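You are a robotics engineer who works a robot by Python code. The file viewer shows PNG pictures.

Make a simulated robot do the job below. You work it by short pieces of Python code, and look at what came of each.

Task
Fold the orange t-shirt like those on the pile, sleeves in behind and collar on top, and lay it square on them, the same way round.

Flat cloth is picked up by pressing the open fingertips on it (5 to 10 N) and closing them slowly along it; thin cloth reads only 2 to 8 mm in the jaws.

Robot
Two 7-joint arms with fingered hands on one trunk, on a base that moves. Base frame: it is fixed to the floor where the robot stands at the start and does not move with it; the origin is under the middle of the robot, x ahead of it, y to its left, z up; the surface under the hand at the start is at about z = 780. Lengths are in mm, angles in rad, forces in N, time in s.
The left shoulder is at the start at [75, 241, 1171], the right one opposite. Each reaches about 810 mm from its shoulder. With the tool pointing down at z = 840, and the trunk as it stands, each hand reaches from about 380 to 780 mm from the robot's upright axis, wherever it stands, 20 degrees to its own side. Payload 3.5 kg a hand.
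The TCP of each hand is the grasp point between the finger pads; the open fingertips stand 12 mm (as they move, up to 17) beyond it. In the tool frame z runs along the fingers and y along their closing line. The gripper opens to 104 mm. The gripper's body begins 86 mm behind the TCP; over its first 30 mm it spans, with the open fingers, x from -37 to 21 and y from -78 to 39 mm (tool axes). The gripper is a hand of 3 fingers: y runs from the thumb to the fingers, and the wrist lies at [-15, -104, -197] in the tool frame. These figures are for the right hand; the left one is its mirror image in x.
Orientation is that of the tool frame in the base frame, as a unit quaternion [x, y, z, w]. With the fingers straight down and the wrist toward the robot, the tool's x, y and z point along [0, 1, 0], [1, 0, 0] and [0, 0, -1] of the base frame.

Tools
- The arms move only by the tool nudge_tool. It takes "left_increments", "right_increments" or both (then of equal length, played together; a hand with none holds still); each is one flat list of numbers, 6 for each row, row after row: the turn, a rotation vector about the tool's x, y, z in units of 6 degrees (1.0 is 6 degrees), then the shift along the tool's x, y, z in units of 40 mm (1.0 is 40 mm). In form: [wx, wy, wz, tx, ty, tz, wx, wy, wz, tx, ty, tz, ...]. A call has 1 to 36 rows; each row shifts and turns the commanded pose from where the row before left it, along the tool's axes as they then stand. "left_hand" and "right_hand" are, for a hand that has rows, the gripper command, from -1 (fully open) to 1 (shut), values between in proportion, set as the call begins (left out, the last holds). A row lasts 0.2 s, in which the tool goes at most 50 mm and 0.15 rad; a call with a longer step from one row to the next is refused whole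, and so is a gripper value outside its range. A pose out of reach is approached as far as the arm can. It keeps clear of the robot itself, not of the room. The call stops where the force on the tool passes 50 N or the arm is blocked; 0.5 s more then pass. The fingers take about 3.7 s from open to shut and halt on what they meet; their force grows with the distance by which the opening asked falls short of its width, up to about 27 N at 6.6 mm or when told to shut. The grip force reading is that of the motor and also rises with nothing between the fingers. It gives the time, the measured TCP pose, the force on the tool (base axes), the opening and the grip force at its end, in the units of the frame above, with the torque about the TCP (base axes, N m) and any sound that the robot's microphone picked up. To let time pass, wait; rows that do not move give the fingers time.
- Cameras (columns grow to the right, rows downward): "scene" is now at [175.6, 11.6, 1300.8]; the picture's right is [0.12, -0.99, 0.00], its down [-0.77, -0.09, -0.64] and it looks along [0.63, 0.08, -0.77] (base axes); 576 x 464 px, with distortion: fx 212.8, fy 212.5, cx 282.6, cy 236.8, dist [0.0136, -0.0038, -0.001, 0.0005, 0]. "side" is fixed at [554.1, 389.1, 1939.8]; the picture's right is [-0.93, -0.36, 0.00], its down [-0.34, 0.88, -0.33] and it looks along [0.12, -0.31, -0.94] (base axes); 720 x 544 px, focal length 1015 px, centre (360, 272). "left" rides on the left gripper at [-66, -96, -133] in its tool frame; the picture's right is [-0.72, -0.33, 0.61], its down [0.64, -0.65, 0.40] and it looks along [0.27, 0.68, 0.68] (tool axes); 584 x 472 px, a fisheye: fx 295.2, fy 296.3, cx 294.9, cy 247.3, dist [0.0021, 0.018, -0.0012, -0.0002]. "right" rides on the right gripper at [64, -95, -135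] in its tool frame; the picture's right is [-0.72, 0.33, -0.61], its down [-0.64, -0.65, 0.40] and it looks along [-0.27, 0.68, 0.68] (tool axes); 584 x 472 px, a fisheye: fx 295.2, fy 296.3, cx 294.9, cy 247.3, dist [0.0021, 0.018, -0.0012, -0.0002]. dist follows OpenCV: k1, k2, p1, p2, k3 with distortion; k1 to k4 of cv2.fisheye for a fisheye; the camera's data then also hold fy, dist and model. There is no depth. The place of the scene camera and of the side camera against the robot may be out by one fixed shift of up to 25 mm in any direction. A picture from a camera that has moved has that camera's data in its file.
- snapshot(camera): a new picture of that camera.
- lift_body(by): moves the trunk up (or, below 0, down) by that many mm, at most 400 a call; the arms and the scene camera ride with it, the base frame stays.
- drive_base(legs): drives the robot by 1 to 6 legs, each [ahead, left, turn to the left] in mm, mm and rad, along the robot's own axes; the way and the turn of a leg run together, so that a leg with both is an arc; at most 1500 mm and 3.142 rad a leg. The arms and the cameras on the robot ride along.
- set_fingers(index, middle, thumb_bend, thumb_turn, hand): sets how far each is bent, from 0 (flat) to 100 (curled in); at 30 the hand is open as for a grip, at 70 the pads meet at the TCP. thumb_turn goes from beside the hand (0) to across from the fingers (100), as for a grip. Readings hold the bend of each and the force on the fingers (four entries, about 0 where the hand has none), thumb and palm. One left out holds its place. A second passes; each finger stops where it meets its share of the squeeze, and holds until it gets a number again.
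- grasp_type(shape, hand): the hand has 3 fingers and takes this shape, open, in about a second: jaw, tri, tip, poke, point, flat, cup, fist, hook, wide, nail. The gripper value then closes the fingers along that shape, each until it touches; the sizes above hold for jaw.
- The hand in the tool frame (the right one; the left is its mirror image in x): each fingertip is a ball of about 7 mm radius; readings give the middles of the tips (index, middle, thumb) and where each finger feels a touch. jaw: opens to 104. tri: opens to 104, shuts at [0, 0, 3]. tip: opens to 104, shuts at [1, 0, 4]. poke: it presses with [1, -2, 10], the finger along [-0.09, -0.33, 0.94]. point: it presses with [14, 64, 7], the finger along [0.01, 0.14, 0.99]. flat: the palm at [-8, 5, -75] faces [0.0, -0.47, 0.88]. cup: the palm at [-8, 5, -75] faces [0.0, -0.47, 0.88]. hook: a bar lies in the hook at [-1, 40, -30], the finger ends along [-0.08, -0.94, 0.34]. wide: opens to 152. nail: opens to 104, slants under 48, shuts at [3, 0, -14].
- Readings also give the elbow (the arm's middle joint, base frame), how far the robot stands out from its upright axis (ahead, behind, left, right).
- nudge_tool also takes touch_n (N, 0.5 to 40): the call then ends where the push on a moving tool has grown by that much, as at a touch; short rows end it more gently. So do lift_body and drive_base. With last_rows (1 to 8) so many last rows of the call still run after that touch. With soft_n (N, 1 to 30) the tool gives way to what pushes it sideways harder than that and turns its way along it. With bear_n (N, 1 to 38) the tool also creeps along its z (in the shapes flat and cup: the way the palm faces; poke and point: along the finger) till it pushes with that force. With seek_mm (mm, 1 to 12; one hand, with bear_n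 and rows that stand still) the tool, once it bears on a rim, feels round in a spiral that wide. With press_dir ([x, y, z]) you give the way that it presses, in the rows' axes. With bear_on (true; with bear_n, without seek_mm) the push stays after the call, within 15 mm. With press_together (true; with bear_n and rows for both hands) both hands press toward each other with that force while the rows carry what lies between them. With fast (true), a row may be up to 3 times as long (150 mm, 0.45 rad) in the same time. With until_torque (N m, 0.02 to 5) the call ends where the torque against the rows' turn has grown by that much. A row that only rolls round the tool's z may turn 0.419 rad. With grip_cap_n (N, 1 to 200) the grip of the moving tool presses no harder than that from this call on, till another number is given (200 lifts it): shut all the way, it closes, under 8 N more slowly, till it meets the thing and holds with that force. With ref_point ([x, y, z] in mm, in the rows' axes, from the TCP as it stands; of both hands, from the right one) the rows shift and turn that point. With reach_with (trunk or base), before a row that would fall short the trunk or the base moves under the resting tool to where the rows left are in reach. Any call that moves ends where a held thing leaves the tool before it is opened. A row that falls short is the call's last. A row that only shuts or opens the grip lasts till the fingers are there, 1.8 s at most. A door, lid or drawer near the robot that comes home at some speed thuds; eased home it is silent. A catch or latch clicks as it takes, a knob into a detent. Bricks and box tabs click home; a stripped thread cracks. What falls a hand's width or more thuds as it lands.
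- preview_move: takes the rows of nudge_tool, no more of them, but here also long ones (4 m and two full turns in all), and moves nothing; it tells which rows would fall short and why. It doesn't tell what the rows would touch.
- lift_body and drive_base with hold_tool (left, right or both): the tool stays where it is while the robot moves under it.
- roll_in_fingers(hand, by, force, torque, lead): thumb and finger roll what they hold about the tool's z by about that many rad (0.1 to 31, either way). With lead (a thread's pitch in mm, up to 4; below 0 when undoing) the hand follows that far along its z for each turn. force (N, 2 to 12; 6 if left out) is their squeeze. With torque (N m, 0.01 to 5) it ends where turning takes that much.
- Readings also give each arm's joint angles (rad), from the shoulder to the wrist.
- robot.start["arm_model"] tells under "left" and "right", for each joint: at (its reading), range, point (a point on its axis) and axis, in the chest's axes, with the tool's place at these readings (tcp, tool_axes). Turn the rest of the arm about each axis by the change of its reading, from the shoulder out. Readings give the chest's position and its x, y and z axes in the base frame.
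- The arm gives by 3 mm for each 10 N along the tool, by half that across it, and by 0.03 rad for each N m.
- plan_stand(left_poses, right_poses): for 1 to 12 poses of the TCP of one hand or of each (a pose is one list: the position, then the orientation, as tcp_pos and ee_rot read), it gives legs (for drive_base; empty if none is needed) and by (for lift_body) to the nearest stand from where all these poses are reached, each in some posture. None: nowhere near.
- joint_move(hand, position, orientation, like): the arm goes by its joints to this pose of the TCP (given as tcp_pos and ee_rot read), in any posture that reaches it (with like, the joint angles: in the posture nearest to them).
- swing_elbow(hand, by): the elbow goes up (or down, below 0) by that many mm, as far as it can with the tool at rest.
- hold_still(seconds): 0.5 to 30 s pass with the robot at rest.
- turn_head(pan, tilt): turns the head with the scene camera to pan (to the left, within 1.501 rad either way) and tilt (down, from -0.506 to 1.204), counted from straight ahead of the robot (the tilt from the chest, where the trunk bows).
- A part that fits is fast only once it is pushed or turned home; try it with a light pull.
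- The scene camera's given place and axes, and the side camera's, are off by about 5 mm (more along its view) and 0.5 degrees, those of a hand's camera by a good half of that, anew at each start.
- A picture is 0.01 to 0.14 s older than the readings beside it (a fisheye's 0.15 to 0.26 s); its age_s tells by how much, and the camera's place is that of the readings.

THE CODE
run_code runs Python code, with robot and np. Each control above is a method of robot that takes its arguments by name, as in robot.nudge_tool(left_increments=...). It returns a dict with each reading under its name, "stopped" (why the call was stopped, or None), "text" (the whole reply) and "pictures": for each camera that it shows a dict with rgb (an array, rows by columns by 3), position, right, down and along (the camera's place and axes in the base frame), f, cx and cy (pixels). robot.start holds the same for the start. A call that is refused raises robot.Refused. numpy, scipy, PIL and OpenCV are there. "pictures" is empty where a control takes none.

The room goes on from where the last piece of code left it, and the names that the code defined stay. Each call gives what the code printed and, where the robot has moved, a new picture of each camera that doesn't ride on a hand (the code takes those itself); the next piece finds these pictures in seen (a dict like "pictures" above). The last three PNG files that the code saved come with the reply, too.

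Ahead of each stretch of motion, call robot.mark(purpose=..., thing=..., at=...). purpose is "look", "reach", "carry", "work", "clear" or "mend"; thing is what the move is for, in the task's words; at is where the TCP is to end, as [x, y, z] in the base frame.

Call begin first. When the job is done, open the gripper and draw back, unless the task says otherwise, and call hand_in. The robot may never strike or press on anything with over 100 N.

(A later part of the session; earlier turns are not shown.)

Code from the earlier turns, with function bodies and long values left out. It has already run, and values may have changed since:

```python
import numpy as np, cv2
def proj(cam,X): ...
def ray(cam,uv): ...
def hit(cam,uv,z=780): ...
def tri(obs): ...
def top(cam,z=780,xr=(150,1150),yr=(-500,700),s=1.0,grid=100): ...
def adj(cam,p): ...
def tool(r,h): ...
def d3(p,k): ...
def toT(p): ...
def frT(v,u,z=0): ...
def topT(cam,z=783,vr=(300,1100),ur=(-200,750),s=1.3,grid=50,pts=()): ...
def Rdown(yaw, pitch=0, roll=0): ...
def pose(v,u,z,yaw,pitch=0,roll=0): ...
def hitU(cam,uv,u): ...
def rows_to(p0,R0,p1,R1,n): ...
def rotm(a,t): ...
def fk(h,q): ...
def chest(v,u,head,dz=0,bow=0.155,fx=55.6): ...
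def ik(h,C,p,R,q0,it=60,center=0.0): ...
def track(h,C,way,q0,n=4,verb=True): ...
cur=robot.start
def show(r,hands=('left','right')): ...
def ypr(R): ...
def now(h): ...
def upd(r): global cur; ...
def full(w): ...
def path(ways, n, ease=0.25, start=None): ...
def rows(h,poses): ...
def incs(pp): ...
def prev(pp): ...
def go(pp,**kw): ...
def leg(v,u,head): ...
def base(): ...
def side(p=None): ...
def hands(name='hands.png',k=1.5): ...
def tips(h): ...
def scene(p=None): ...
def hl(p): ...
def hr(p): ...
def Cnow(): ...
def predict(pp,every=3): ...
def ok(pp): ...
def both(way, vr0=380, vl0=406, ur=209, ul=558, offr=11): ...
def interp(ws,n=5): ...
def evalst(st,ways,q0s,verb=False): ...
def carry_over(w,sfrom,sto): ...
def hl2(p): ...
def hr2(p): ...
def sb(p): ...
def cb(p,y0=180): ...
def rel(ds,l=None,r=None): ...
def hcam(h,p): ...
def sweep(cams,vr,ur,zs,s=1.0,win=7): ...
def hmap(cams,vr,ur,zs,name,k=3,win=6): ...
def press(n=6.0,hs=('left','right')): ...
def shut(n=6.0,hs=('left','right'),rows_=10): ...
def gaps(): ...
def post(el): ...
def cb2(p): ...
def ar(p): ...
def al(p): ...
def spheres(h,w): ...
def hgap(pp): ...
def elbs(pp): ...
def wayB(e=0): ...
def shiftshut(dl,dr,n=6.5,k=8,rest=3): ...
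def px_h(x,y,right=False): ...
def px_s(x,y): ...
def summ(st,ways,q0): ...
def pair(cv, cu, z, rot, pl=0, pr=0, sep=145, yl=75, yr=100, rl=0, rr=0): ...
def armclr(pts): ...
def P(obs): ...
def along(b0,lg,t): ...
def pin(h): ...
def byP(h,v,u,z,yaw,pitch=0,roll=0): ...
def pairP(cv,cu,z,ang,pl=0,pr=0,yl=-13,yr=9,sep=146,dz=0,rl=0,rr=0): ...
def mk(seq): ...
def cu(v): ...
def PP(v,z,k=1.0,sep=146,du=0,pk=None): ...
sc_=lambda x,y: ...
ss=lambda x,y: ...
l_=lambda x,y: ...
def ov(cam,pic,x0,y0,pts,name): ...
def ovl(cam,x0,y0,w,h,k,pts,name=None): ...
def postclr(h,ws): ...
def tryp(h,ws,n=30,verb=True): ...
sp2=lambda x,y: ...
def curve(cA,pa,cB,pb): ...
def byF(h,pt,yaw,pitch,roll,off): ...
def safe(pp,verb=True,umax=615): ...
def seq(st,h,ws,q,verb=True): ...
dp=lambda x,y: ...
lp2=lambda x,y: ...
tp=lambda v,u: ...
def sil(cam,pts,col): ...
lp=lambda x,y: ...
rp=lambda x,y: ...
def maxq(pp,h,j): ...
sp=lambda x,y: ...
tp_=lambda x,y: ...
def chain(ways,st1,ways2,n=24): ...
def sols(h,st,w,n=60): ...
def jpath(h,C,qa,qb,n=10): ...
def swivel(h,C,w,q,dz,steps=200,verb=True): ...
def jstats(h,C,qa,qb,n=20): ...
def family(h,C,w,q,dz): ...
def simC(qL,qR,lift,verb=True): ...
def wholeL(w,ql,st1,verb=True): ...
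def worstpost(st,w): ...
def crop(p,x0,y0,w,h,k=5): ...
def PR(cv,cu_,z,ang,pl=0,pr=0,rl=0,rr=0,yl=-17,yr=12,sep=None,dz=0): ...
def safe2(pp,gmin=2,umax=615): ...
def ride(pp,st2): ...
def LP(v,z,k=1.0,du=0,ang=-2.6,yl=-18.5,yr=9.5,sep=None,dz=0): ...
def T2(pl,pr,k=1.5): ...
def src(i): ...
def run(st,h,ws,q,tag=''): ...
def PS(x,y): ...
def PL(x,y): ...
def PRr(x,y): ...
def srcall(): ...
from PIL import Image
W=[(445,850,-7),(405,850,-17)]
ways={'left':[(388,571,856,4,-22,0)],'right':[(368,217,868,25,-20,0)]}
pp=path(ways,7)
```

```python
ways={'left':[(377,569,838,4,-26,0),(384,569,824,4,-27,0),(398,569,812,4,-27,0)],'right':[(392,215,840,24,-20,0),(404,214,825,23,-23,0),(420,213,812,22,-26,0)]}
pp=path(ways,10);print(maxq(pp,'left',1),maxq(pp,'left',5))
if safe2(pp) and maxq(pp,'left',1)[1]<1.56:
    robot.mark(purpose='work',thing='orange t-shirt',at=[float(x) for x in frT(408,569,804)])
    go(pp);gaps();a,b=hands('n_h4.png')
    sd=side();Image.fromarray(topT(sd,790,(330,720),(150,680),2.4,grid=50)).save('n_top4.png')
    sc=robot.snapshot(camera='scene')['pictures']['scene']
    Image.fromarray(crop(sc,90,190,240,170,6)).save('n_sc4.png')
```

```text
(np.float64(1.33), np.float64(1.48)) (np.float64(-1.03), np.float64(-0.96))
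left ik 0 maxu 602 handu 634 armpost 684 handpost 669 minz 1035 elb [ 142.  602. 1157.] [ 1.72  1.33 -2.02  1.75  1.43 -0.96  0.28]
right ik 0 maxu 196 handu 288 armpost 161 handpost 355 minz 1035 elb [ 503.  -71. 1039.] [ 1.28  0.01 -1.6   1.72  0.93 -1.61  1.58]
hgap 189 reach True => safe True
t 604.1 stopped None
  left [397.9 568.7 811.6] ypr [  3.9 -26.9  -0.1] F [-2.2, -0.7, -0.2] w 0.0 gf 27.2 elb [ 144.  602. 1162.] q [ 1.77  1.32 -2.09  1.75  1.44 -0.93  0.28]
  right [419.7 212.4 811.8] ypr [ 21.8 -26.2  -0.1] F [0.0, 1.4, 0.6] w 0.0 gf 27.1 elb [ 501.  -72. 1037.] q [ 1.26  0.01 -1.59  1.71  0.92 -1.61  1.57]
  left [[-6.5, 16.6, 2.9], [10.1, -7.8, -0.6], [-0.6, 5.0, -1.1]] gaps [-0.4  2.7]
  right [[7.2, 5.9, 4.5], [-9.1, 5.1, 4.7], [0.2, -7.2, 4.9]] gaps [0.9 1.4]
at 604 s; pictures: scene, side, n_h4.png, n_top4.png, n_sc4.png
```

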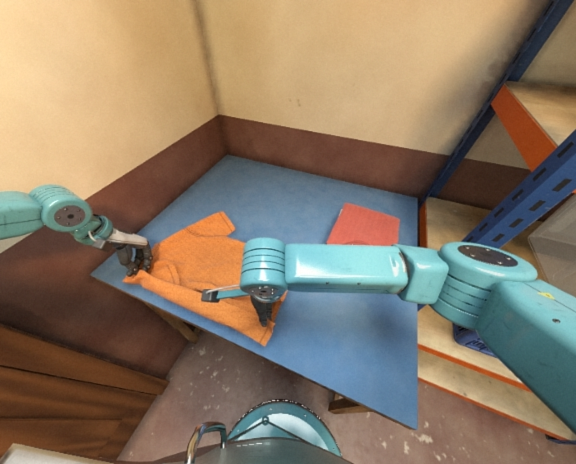

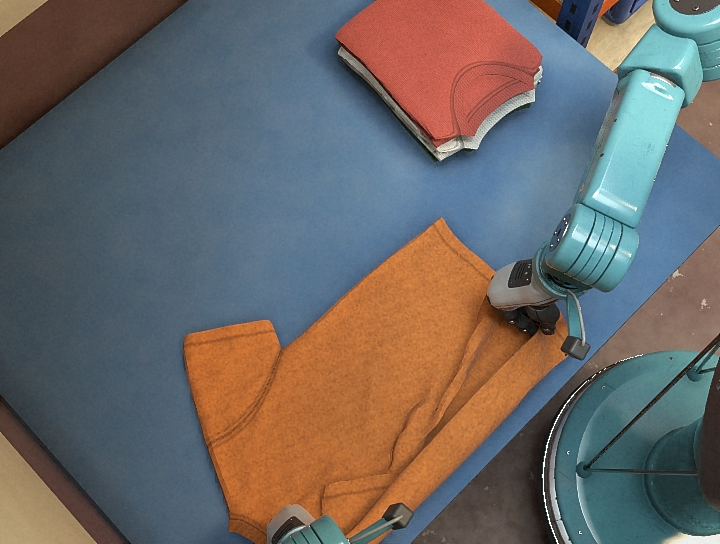

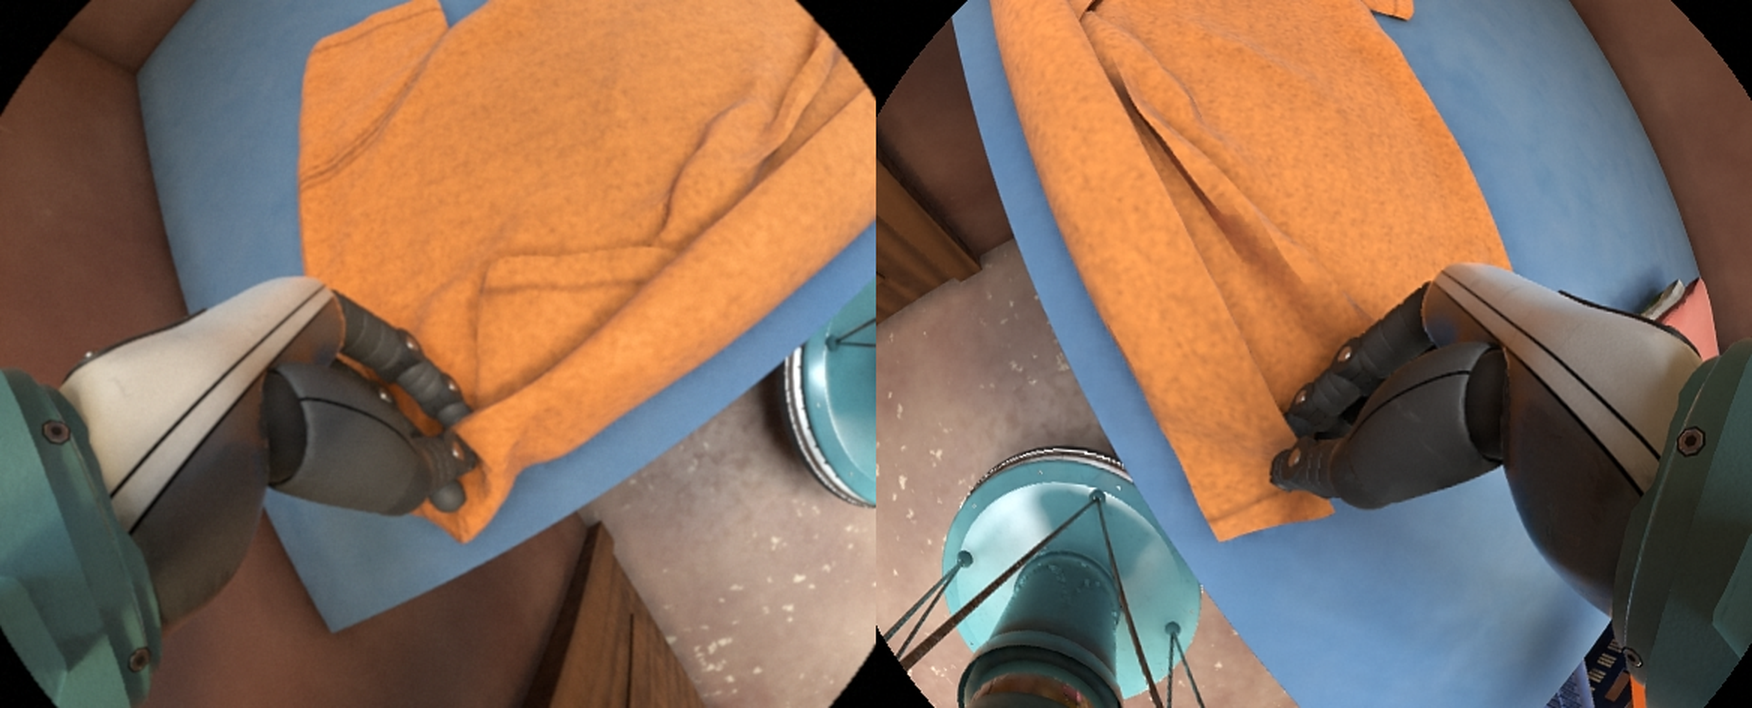

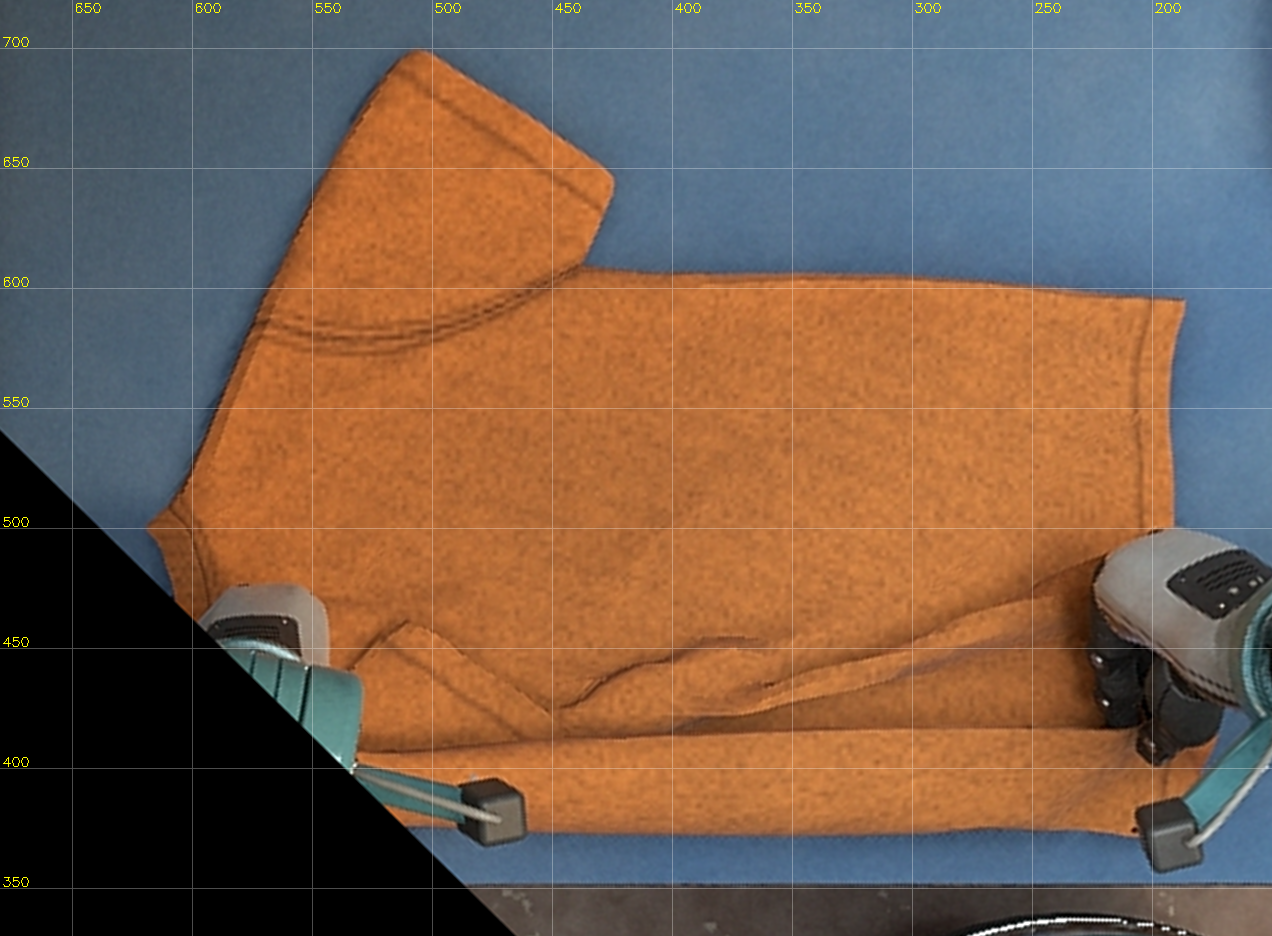

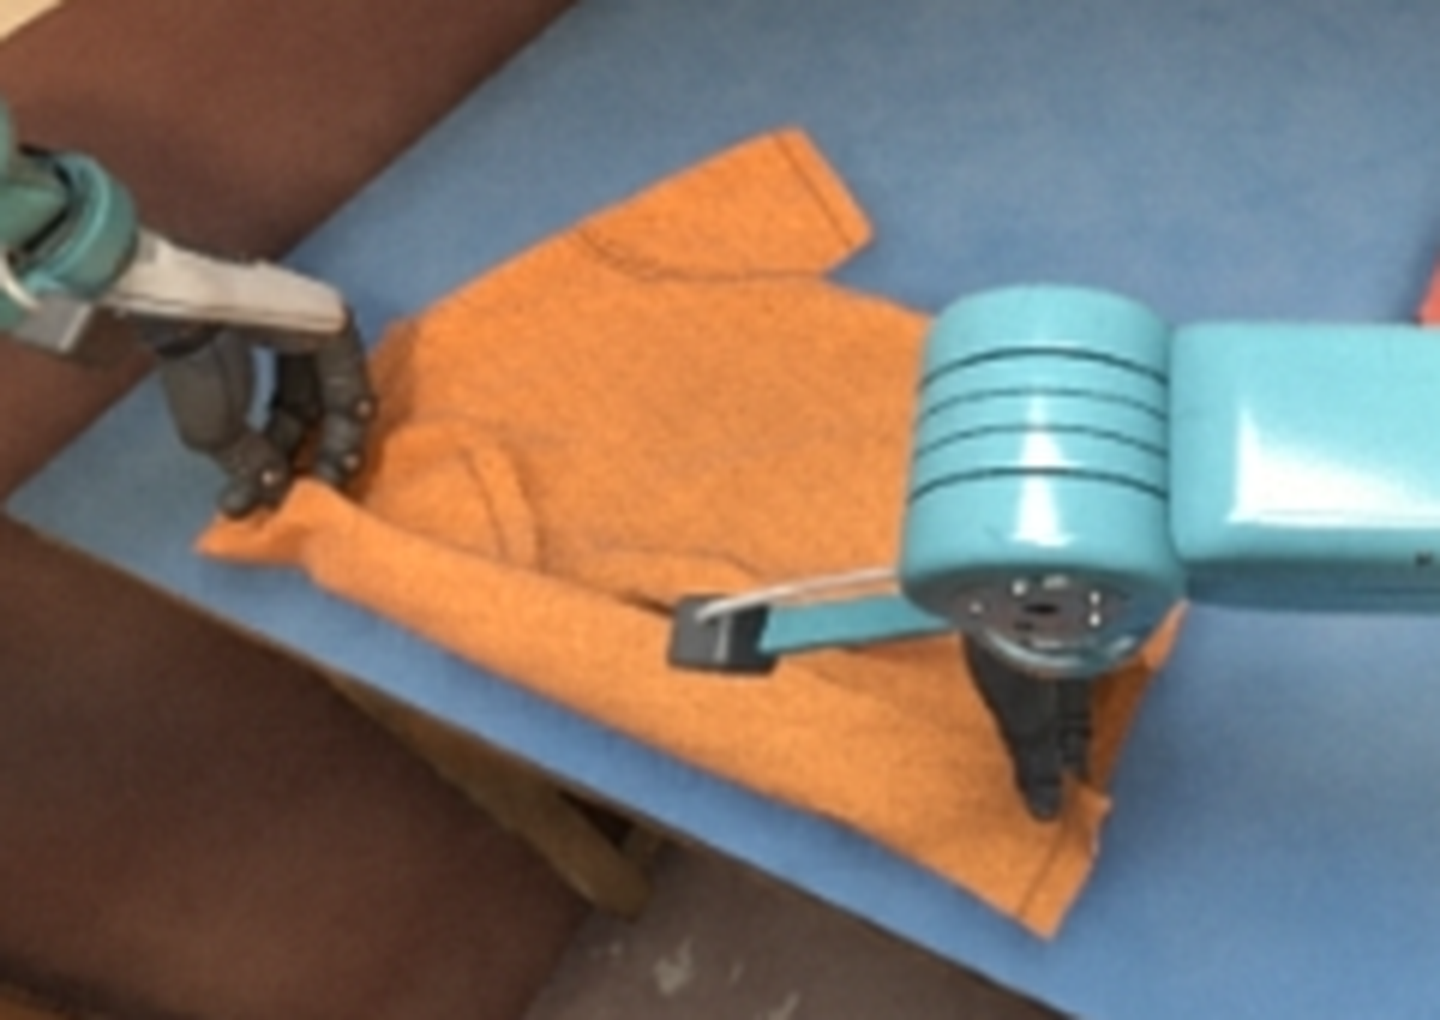

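```python
qL=np.array(cur['left_joint angles']);qR=np.array(cur['right_joint angles'])
C=Cnow();print(toT(C[0]),toT(chest(*base())[0]),base())
for st in [(112,45,15),(80,45,15),(60,45,15),(60,55,15),(40,50,15)]:
    print(st)
    for yl in (0,10):
        q=run(st,'left',[now('left'),(400,575,815,yl,-10,0),(393,580,795,yl,0,0)],qL,'pinch%d'%yl)
        q=run(st,'left',[(393,580,795,yl,0,0),(430,580,850,yl,-8,0),(560,580,980,yl,10,0),(726,580,1130,yl,35,0)],q,'lift')
    q=run(st,'right',[now('right'),(397,213,795,8,0,0)],qR,'pinch')
    q=run(st,'right',[(397,213,795,8,0,0),(430,213,850,8,-8,0),(560,213,980,8,10,0),(726,213,1130,8,35,0)],q,'lift')
```

```text
[ 165.35374826   61.95440207 1174.9       ] [ 165.58027828   59.28405068 1174.        ] [111.9  44.8  15.1]
(112, 45, 15)
  pinch0   l err   0 maxu 600 post 682 q2max 1.59 q4 1.75..1.90 marg 0.41 ahead 313 [ 1.68  1.59 -2.16  1.9   1.13 -0.34  0.28] [  60.  593. 1154.]
  lift     l err   0 maxu 600 post 682 q2max 1.59 q4 1.24..1.90 marg 0.41 ahead 313 [ 1.94  0.96 -1.71  1.24  1.65 -0.38  0.03] [ 249.  569. 1209.]
  pinch10  l err   0 maxu 600 post 682 q2max 1.59 q4 1.75..1.96 marg 0.40 ahead 307 [ 1.67  1.59 -2.17  1.96  0.74 -0.42  0.81] [  60.  593. 1154.]
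  lift     l err   0 maxu 600 post 682 q2max 1.59 q4 1.36..1.96 marg 0.40 ahead 307 [ 1.97  0.96 -1.75  1.36  1.02 -0.48  0.72] [ 248.  569. 1213.]
  pinch    r err   0 maxu -34 post 163 q2max 0.00 q4 1.71..1.86 marg 0.10 ahead 213 [ 1.2  -0.15 -1.85  1.84  0.48 -1.9   2.11] [ 470.  -34. 1016.]
  lift     r err   0 maxu -34 post 113 q2max 0.16 q4 1.60..1.90 marg 0.09 ahead 213 [ 1.85  0.16 -1.52  1.6   0.44 -1.59  1.51] [ 542. -109. 1210.]
(80, 45, 15)
  pinch0   l err   0 maxu 600 post 708 q2max 1.49 q4 1.64..1.83 marg 0.45 ahead 344 [ 1.65  1.49 -2.11  1.83  1.15 -0.34  0.33] [  59.  598. 1152.]
  lift     l err   0 maxu 600 post 708 q2max 1.49 q4 1.04..1.83 marg 0.45 ahead 344 [ 1.89  0.83 -1.65  1.04  1.78 -0.41 -0.14] [ 252.  551. 1204.]
  pinch10  l err   0 maxu 600 post 708 q2max 1.49 q4 1.64..1.89 marg 0.46 ahead 338 [ 1.64  1.49 -2.11  1.89  0.77 -0.44  0.84] [  59.  598. 1152.]
  lift     l err   0 maxu 600 post 706 q2max 1.49 q4 1.18..1.89 marg 0.46 ahead 338 [ 1.96  0.84 -1.77  1.18  1.13 -0.43  0.63] [ 248.  552. 1217.]
  pinch    r err   0 maxu -48 post 185 q2max 0.03 q4 1.63..1.82 marg 0.17 ahead 244 [ 1.22 -0.09 -1.82  1.82  0.47 -1.84  2.04] [ 450.  -48. 1021.]
  lift     r err   0 maxu -48 post 143 q2max 0.15 q4 1.48..1.85 marg 0.17 ahead 244 [ 1.84  0.15 -1.52  1.48  0.43 -1.49  1.46] [ 510. -108. 1207.]
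(60, 45, 15)
  pinch0   l err   0 maxu 599 post 723 q2max 1.43 q4 1.56..1.78 marg 0.47 ahead 363 [ 1.64  1.43 -2.09  1.78  1.17 -0.35  0.34] [  58.  599. 1151.]
  lift     l err   0 maxu 600 post 723 q2max 1.43 q4 0.89..1.78 marg 0.47 ahead 363 [ 1.85  0.74 -1.59  0.89  1.86 -0.44 -0.27] [ 256.  535. 1200.]
  pinch10  l err   0 maxu 599 post 723 q2max 1.43 q4 1.56..1.84 marg 0.48 ahead 357 [ 1.62  1.43 -2.08  1.84  0.8  -0.44  0.84] [  57.  599. 1150.]
  lift     l err   0 maxu 600 post 706 q2max 1.43 q4 1.05..1.84 marg 0.48 ahead 357 [ 1.95  0.75 -1.78  1.05  1.24 -0.4   0.52] [ 249.  537. 1217.]
  pinch    r err   0 maxu -57 post 201 q2max 0.05 q4 1.58..1.80 marg 0.21 ahead 263 [ 1.24 -0.06 -1.8   1.8   0.47 -1.8   2.  ] [ 436.  -57. 1025.]
  lift     r err   0 maxu -57 post 162 q2max 0.15 q4 1.40..1.81 marg 0.21 ahead 263 [ 1.83  0.15 -1.52  1.4   0.43 -1.42  1.43] [ 489. -105. 1205.]
(60, 55, 15)
  pinch0   l err   0 maxu 609 post 729 q2max 1.43 q4 1.60..1.81 marg 0.48 ahead 361 [ 1.63  1.43 -2.09  1.81  1.08 -0.36  0.44] [  58.  609. 1151.]
  lift     l err   0 maxu 610 post 729 q2max 1.43 q4 0.94..1.81 marg 0.48 ahead 361 [ 1.87  0.75 -1.62  0.94  1.79 -0.42 -0.18] [ 253.  547. 1203.]
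  pinch10  l err   0 maxu 609 post 729 q2max 1.43 q4 1.60..1.88 marg 0.48 ahead 355 [ 1.62  1.43 -2.08  1.88  0.75 -0.47  0.9 ] [  58.  609. 1150.]
  lift     l err   0 maxu 610 post 706 q2max 1.43 q4 1.09..1.88 marg 0.49 ahead 355 [ 1.95  0.76 -1.78  1.09  1.16 -0.41  0.61] [ 248.  548. 1218.]
  pinch    r err   0 maxu -55 post 199 q2max 0.08 q4 1.63..1.84 marg 0.20 ahead 261 [ 1.23 -0.03 -1.8   1.84  0.46 -1.81  2.01] [ 439.  -55. 1023.]
  lift     r err   0 maxu -55 post 161 q2max 0.19 q4 1.44..1.85 marg 0.20 ahead 261 [ 1.83  0.18 -1.51  1.44  0.42 -1.43  1.43] [ 492. -105. 1204.]
(40, 50, 15)
  pinch0   l err   0 maxu 604 post 743 q2max 1.37 q4 1.50..1.74 marg 0.49 ahead 381 [ 1.63  1.37 -2.07  1.74  1.16 -0.36  0.39] [  57.  604. 1149.]
  lift     l err   0 maxu 604 post 736 q2max 1.37 q4 0.72..1.74 marg 0.49 ahead 381 [ 1.82  0.64 -1.53  0.72  1.92 -0.47 -0.38] [ 260.  519. 1198.]
  pinch10  l err   0 maxu 604 post 743 q2max 1.37 q4 1.50..1.81 marg 0.49 ahead 375 [ 1.62  1.37 -2.07  1.81  0.81 -0.46  0.87] [  57.  604. 1148.]
  lift     l err   0 maxu 604 post 706 q2max 1.37 q4 0.91..1.81 marg 0.49 ahead 375 [ 1.93  0.66 -1.77  0.91  1.35 -0.38  0.41] [ 250.  525. 1217.]
  pinch    r err   0 maxu -64 post 216 q2max 0.08 q4 1.55..1.79 marg 0.25 ahead 281 [ 1.25 -0.01 -1.78  1.79  0.47 -1.76  1.96] [ 423.  -64. 1027.]
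  lift     r err   0 maxu -64 post 181 q2max 0.16 q4 1.33..1.80 marg 0.25 ahead 281 [ 1.83  0.15 -1.51  1.33  0.42 -1.36  1.4 ] [ 470. -101. 1203.]
at 604 s; pictures: none, as the robot has not moved
```

```python
robot.mark(purpose='work',thing='orange t-shirt',at=[float(x) for x in frT(406,569,804)])
r=upd(robot.drive_base(legs=[leg(75,45,15)],hold_tool='both'));show(r);print(base())
p1=path({'left':[(407,569,804,4,-14,0)],'right':[(428,213,804,14,-12,0)]},5)
print(maxq(p1,'left',1))
if safe2(p1):
    go(p1);gaps()
    nL,nR=now('left'),now('right')
    pp=path({'left':[(407,569,806,4,-8,0),(407,569,816,4,-4,0),(404,574,845,3,0,0)],'right':[(428,213,806,12,-7,0),(428,213,816,10,-3,0),(412,213,845,6,0,0)]},12,ease=0.45)
    print(maxq(pp,'left',1))
    if safe2(pp):
        robot.mark(purpose='clear',thing='orange t-shirt',at=[float(x) for x in frT(404,574,845)])
        go(pp,left_hand=0.33,right_hand=0.33);gaps();a,b=hands('n_h5.png')
        sd=side();Image.fromarray(topT(sd,790,(330,720),(150,680),2.4,grid=50)).save('n_top5.png')
        sc=robot.snapshot(camera='scene')['pictures']['scene']
        Image.fromarray(crop(sc,100,170,240,170,6)).save('n_sc5.png')
```

```text
t 605.8 stopped None
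  left [398.2 569.3 811.8] ypr [  3.8 -26.9  -0.2] F [-2.0, -0.7, 0.0] w 0.0 gf 27.4 elb [ 145.  598. 1164.] q [ 1.78  1.2  -2.1   1.63  1.52 -0.92  0.26]
  right [419.9 213.2 812.4] ypr [ 21.8 -26.2  -0.1] F [0.4, 1.6, 0.0] w 0.0 gf 26.9 elb [ 473.  -77. 1047.] q [ 1.31  0.04 -1.58  1.64  0.96 -1.56  1.48]
[73.2 48.4 15.1]
(np.float64(1.22), np.float64(1.31))
left ik 0 maxu 603 handu 634 armpost 713 handpost 671 minz 1021 elb [ 110.  603. 1159.] [ 1.75  1.31 -2.11  1.76  1.3  -0.68  0.39]
right ik 0 maxu 194 handu 287 armpost 186 handpost 356 minz 1019 elb [ 470.  -78. 1040.] [ 1.29  0.04 -1.68  1.77  0.69 -1.63  1.77]
hgap 189 reach True => safe True
t 607.2 stopped None
  left [406.4 568.9 803.7] ypr [  3.9 -14.2  -0.1] F [-1.6, -1.0, 0.4] w 0.0 gf 27.1 elb [ 110.  602. 1158.] q [ 1.74  1.32 -2.1   1.76  1.3  -0.69  0.38]
  right [427.8 213.3 804.1] ypr [ 14.  -12.    0.1] F [0.5, 1.2, 0.4] w 0.0 gf 27.0 elb [ 469.  -79. 1038.] q [ 1.28  0.04 -1.67  1.77  0.68 -1.63  1.77]
  left [[-6.5, 16.6, 2.9], [10.1, -7.8, -0.6], [0.1, 5.8, -0.5]] gaps [-0.9  2.9]
  right [[7.2, 5.9, 4.5], [-9.1, 5.1, 4.7], [0.2, -7.2, 4.9]] gaps [0.9 1.4]
(np.float64(1.32), np.float64(1.53))
left ik 0 maxu 603 handu 634 armpost 713 handpost 680 minz 1016 elb [  45.  601. 1159.] [ 1.77  1.53 -2.06  1.94  1.13 -0.54  0.42]
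right ik 0 maxu 187 handu 293 armpost 191 handpost 367 minz 1014 elb [ 460.  -49. 1044.] [ 1.3  -0.06 -1.7   1.89  0.56 -1.93  2.01]
hgap 184 reach True => safe True
t 609.9 stopped None
  left [404.1 573.7 844.9] ypr [3.4 0.2 0.4] F [0.1, 0.0, -0.7] w 35.0 gf 0.0 elb [  44.  601. 1159.] q [ 1.74  1.53 -2.04  1.95  1.1  -0.54  0.46]
  right [412.  212.5 844.9] ypr [ 6.2  0.1 -0.1] F [0.0, 0.1, -0.2] w 34.3 gf 0.1 elb [ 456.  -52. 1033.] q [ 1.26 -0.05 -1.67  1.89  0.51 -1.95  1.96]
  left [[-6.0, 25.0, 4.1], [11.5, 25.3, 3.8], [-0.3, -26.5, 2.9]] gaps [37.8 39.1]
  right [[7.0, 24.2, 4.1], [-11.4, 25.8, 3.3], [0.0, -25.5, 2.7]] gaps [36.2 38.6]
at 610 s; pictures: scene, side, n_h5.png, n_top5.png, n_sc5.png
```

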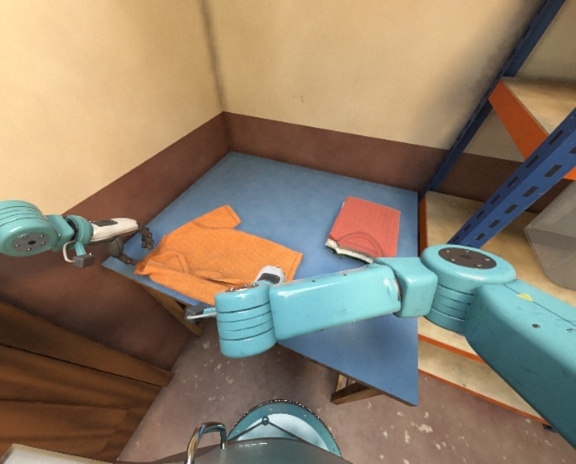

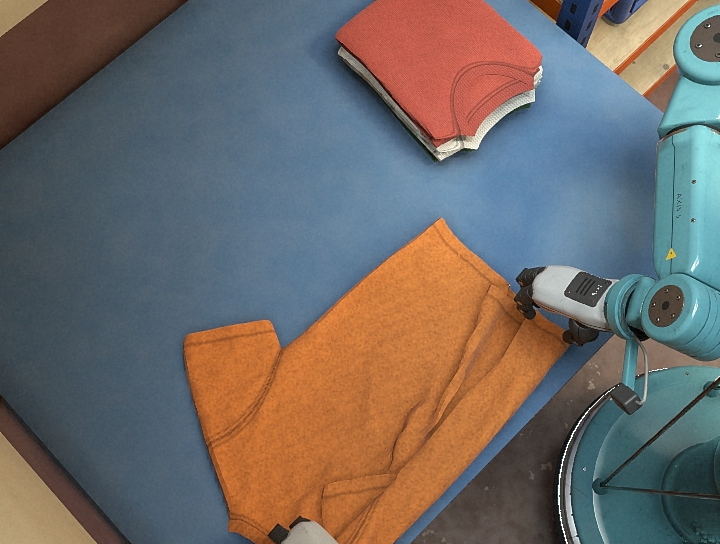

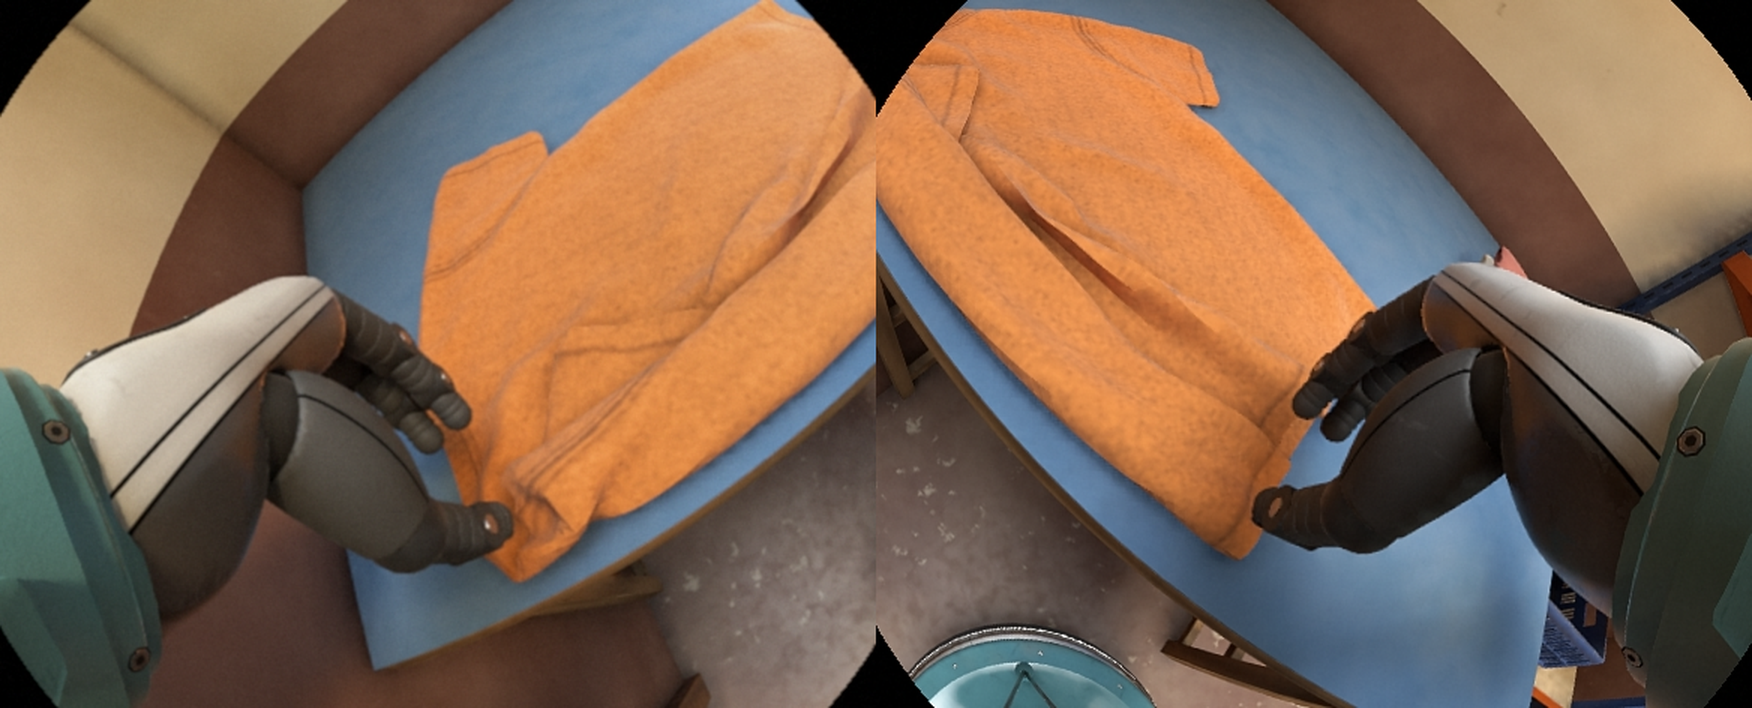

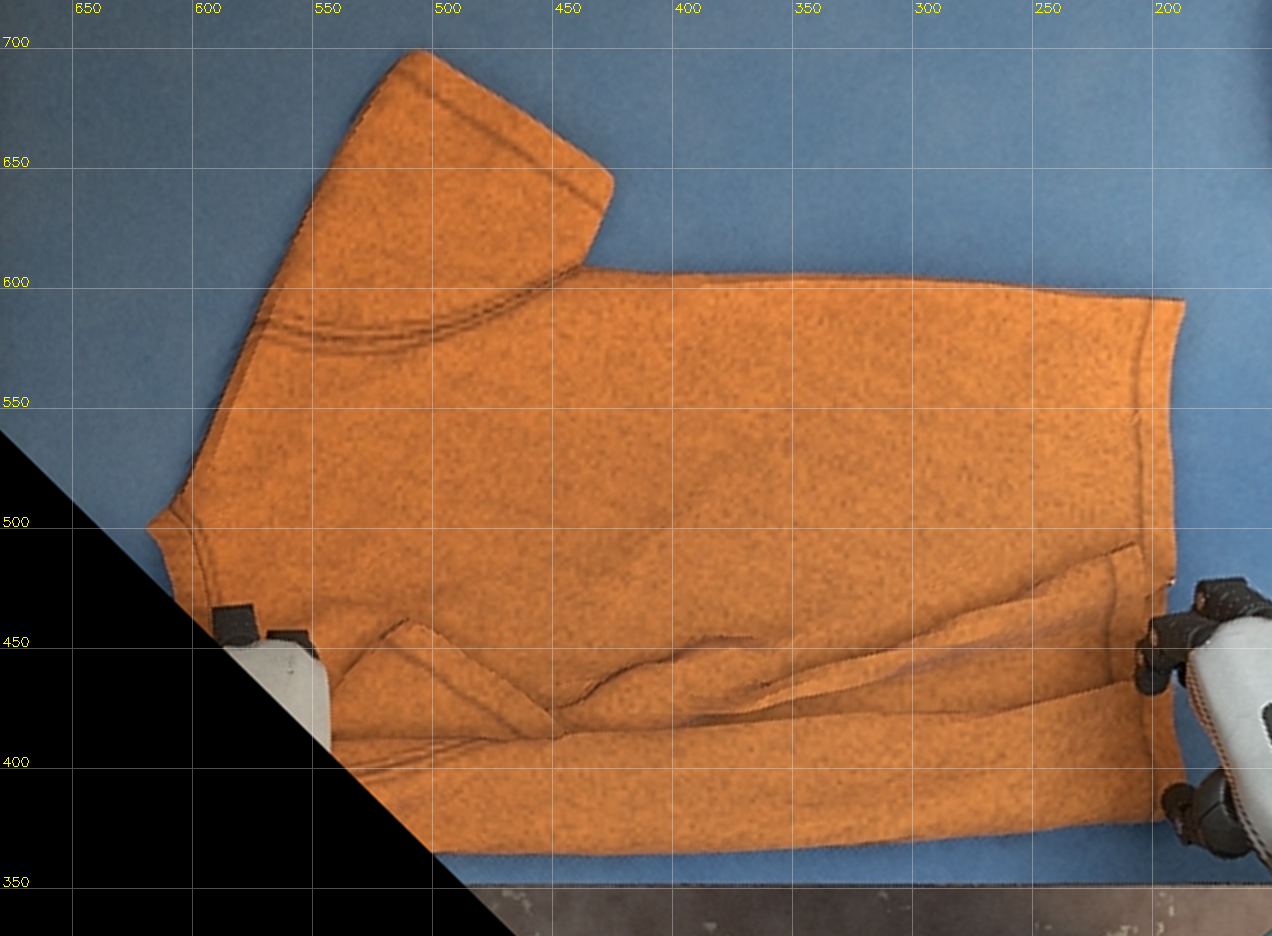

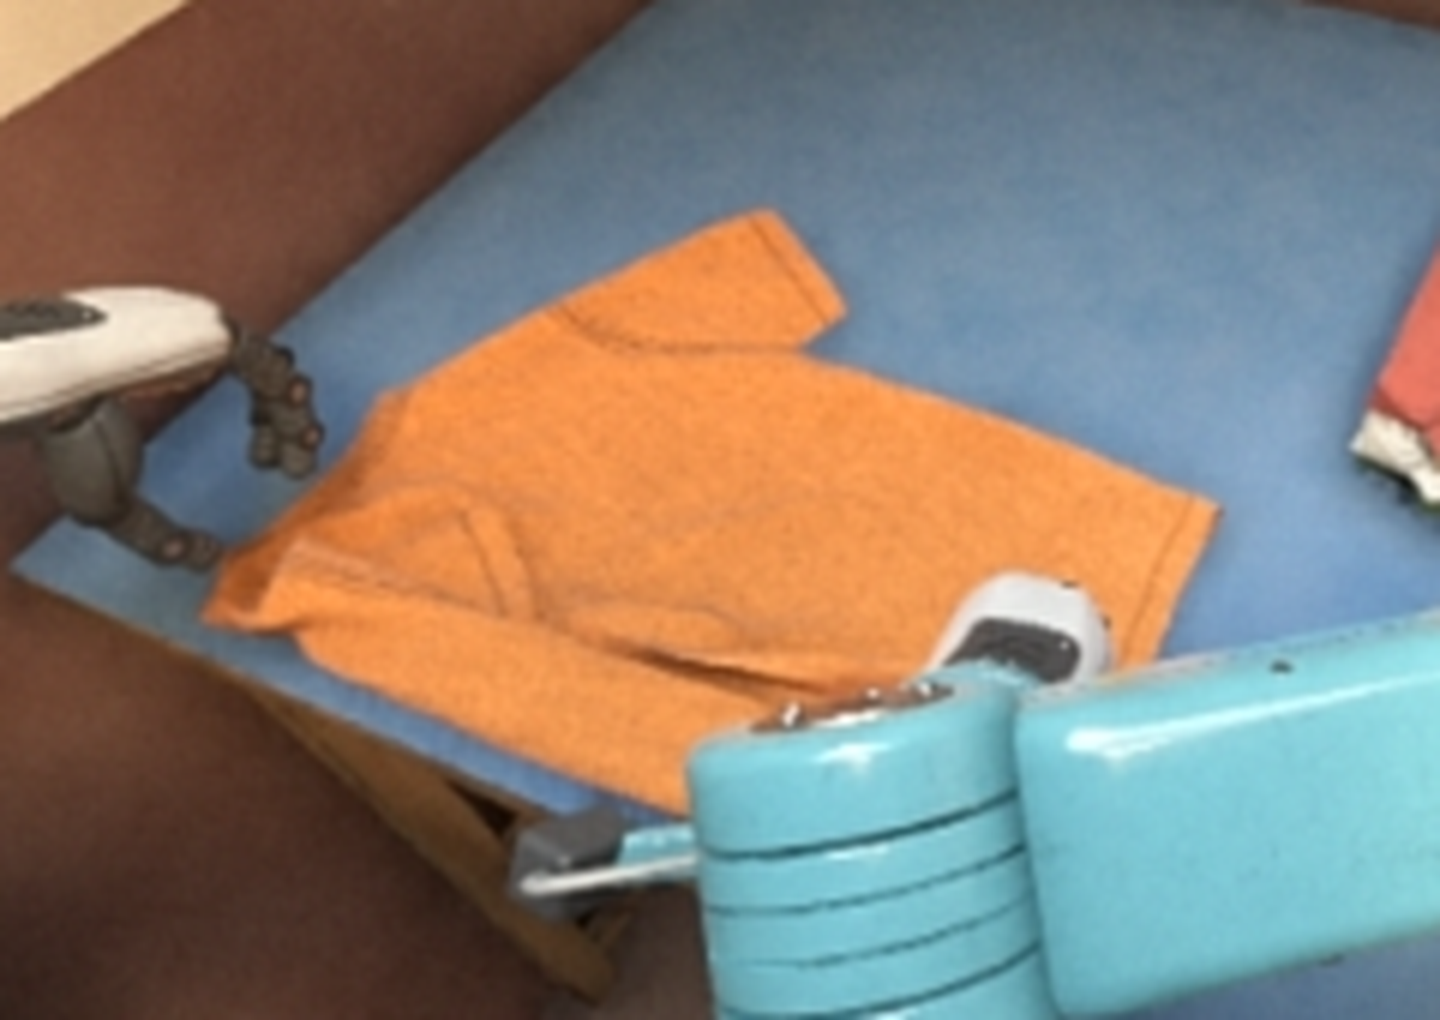

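```python
cl=hcam('left',a);cr=hcam('right',b)
Image.fromarray(np.hstack([crop(a,290,260,150,150,6),crop(b,190,240,150,150,6)])).save('n_z1.png')
Image.fromarray(np.hstack([topT(cl,790,(345,485),(500,640),6,grid=20),topT(cr,790,(345,485),(160,300),6,grid=20)])).save('n_t1.png')
Image.fromarray(crop(sc,120,240,70,60,14)).save('n_z2.png')
```

```text
at 610 s; pictures: n_z1.png, n_t1.png, n_z2.png
```

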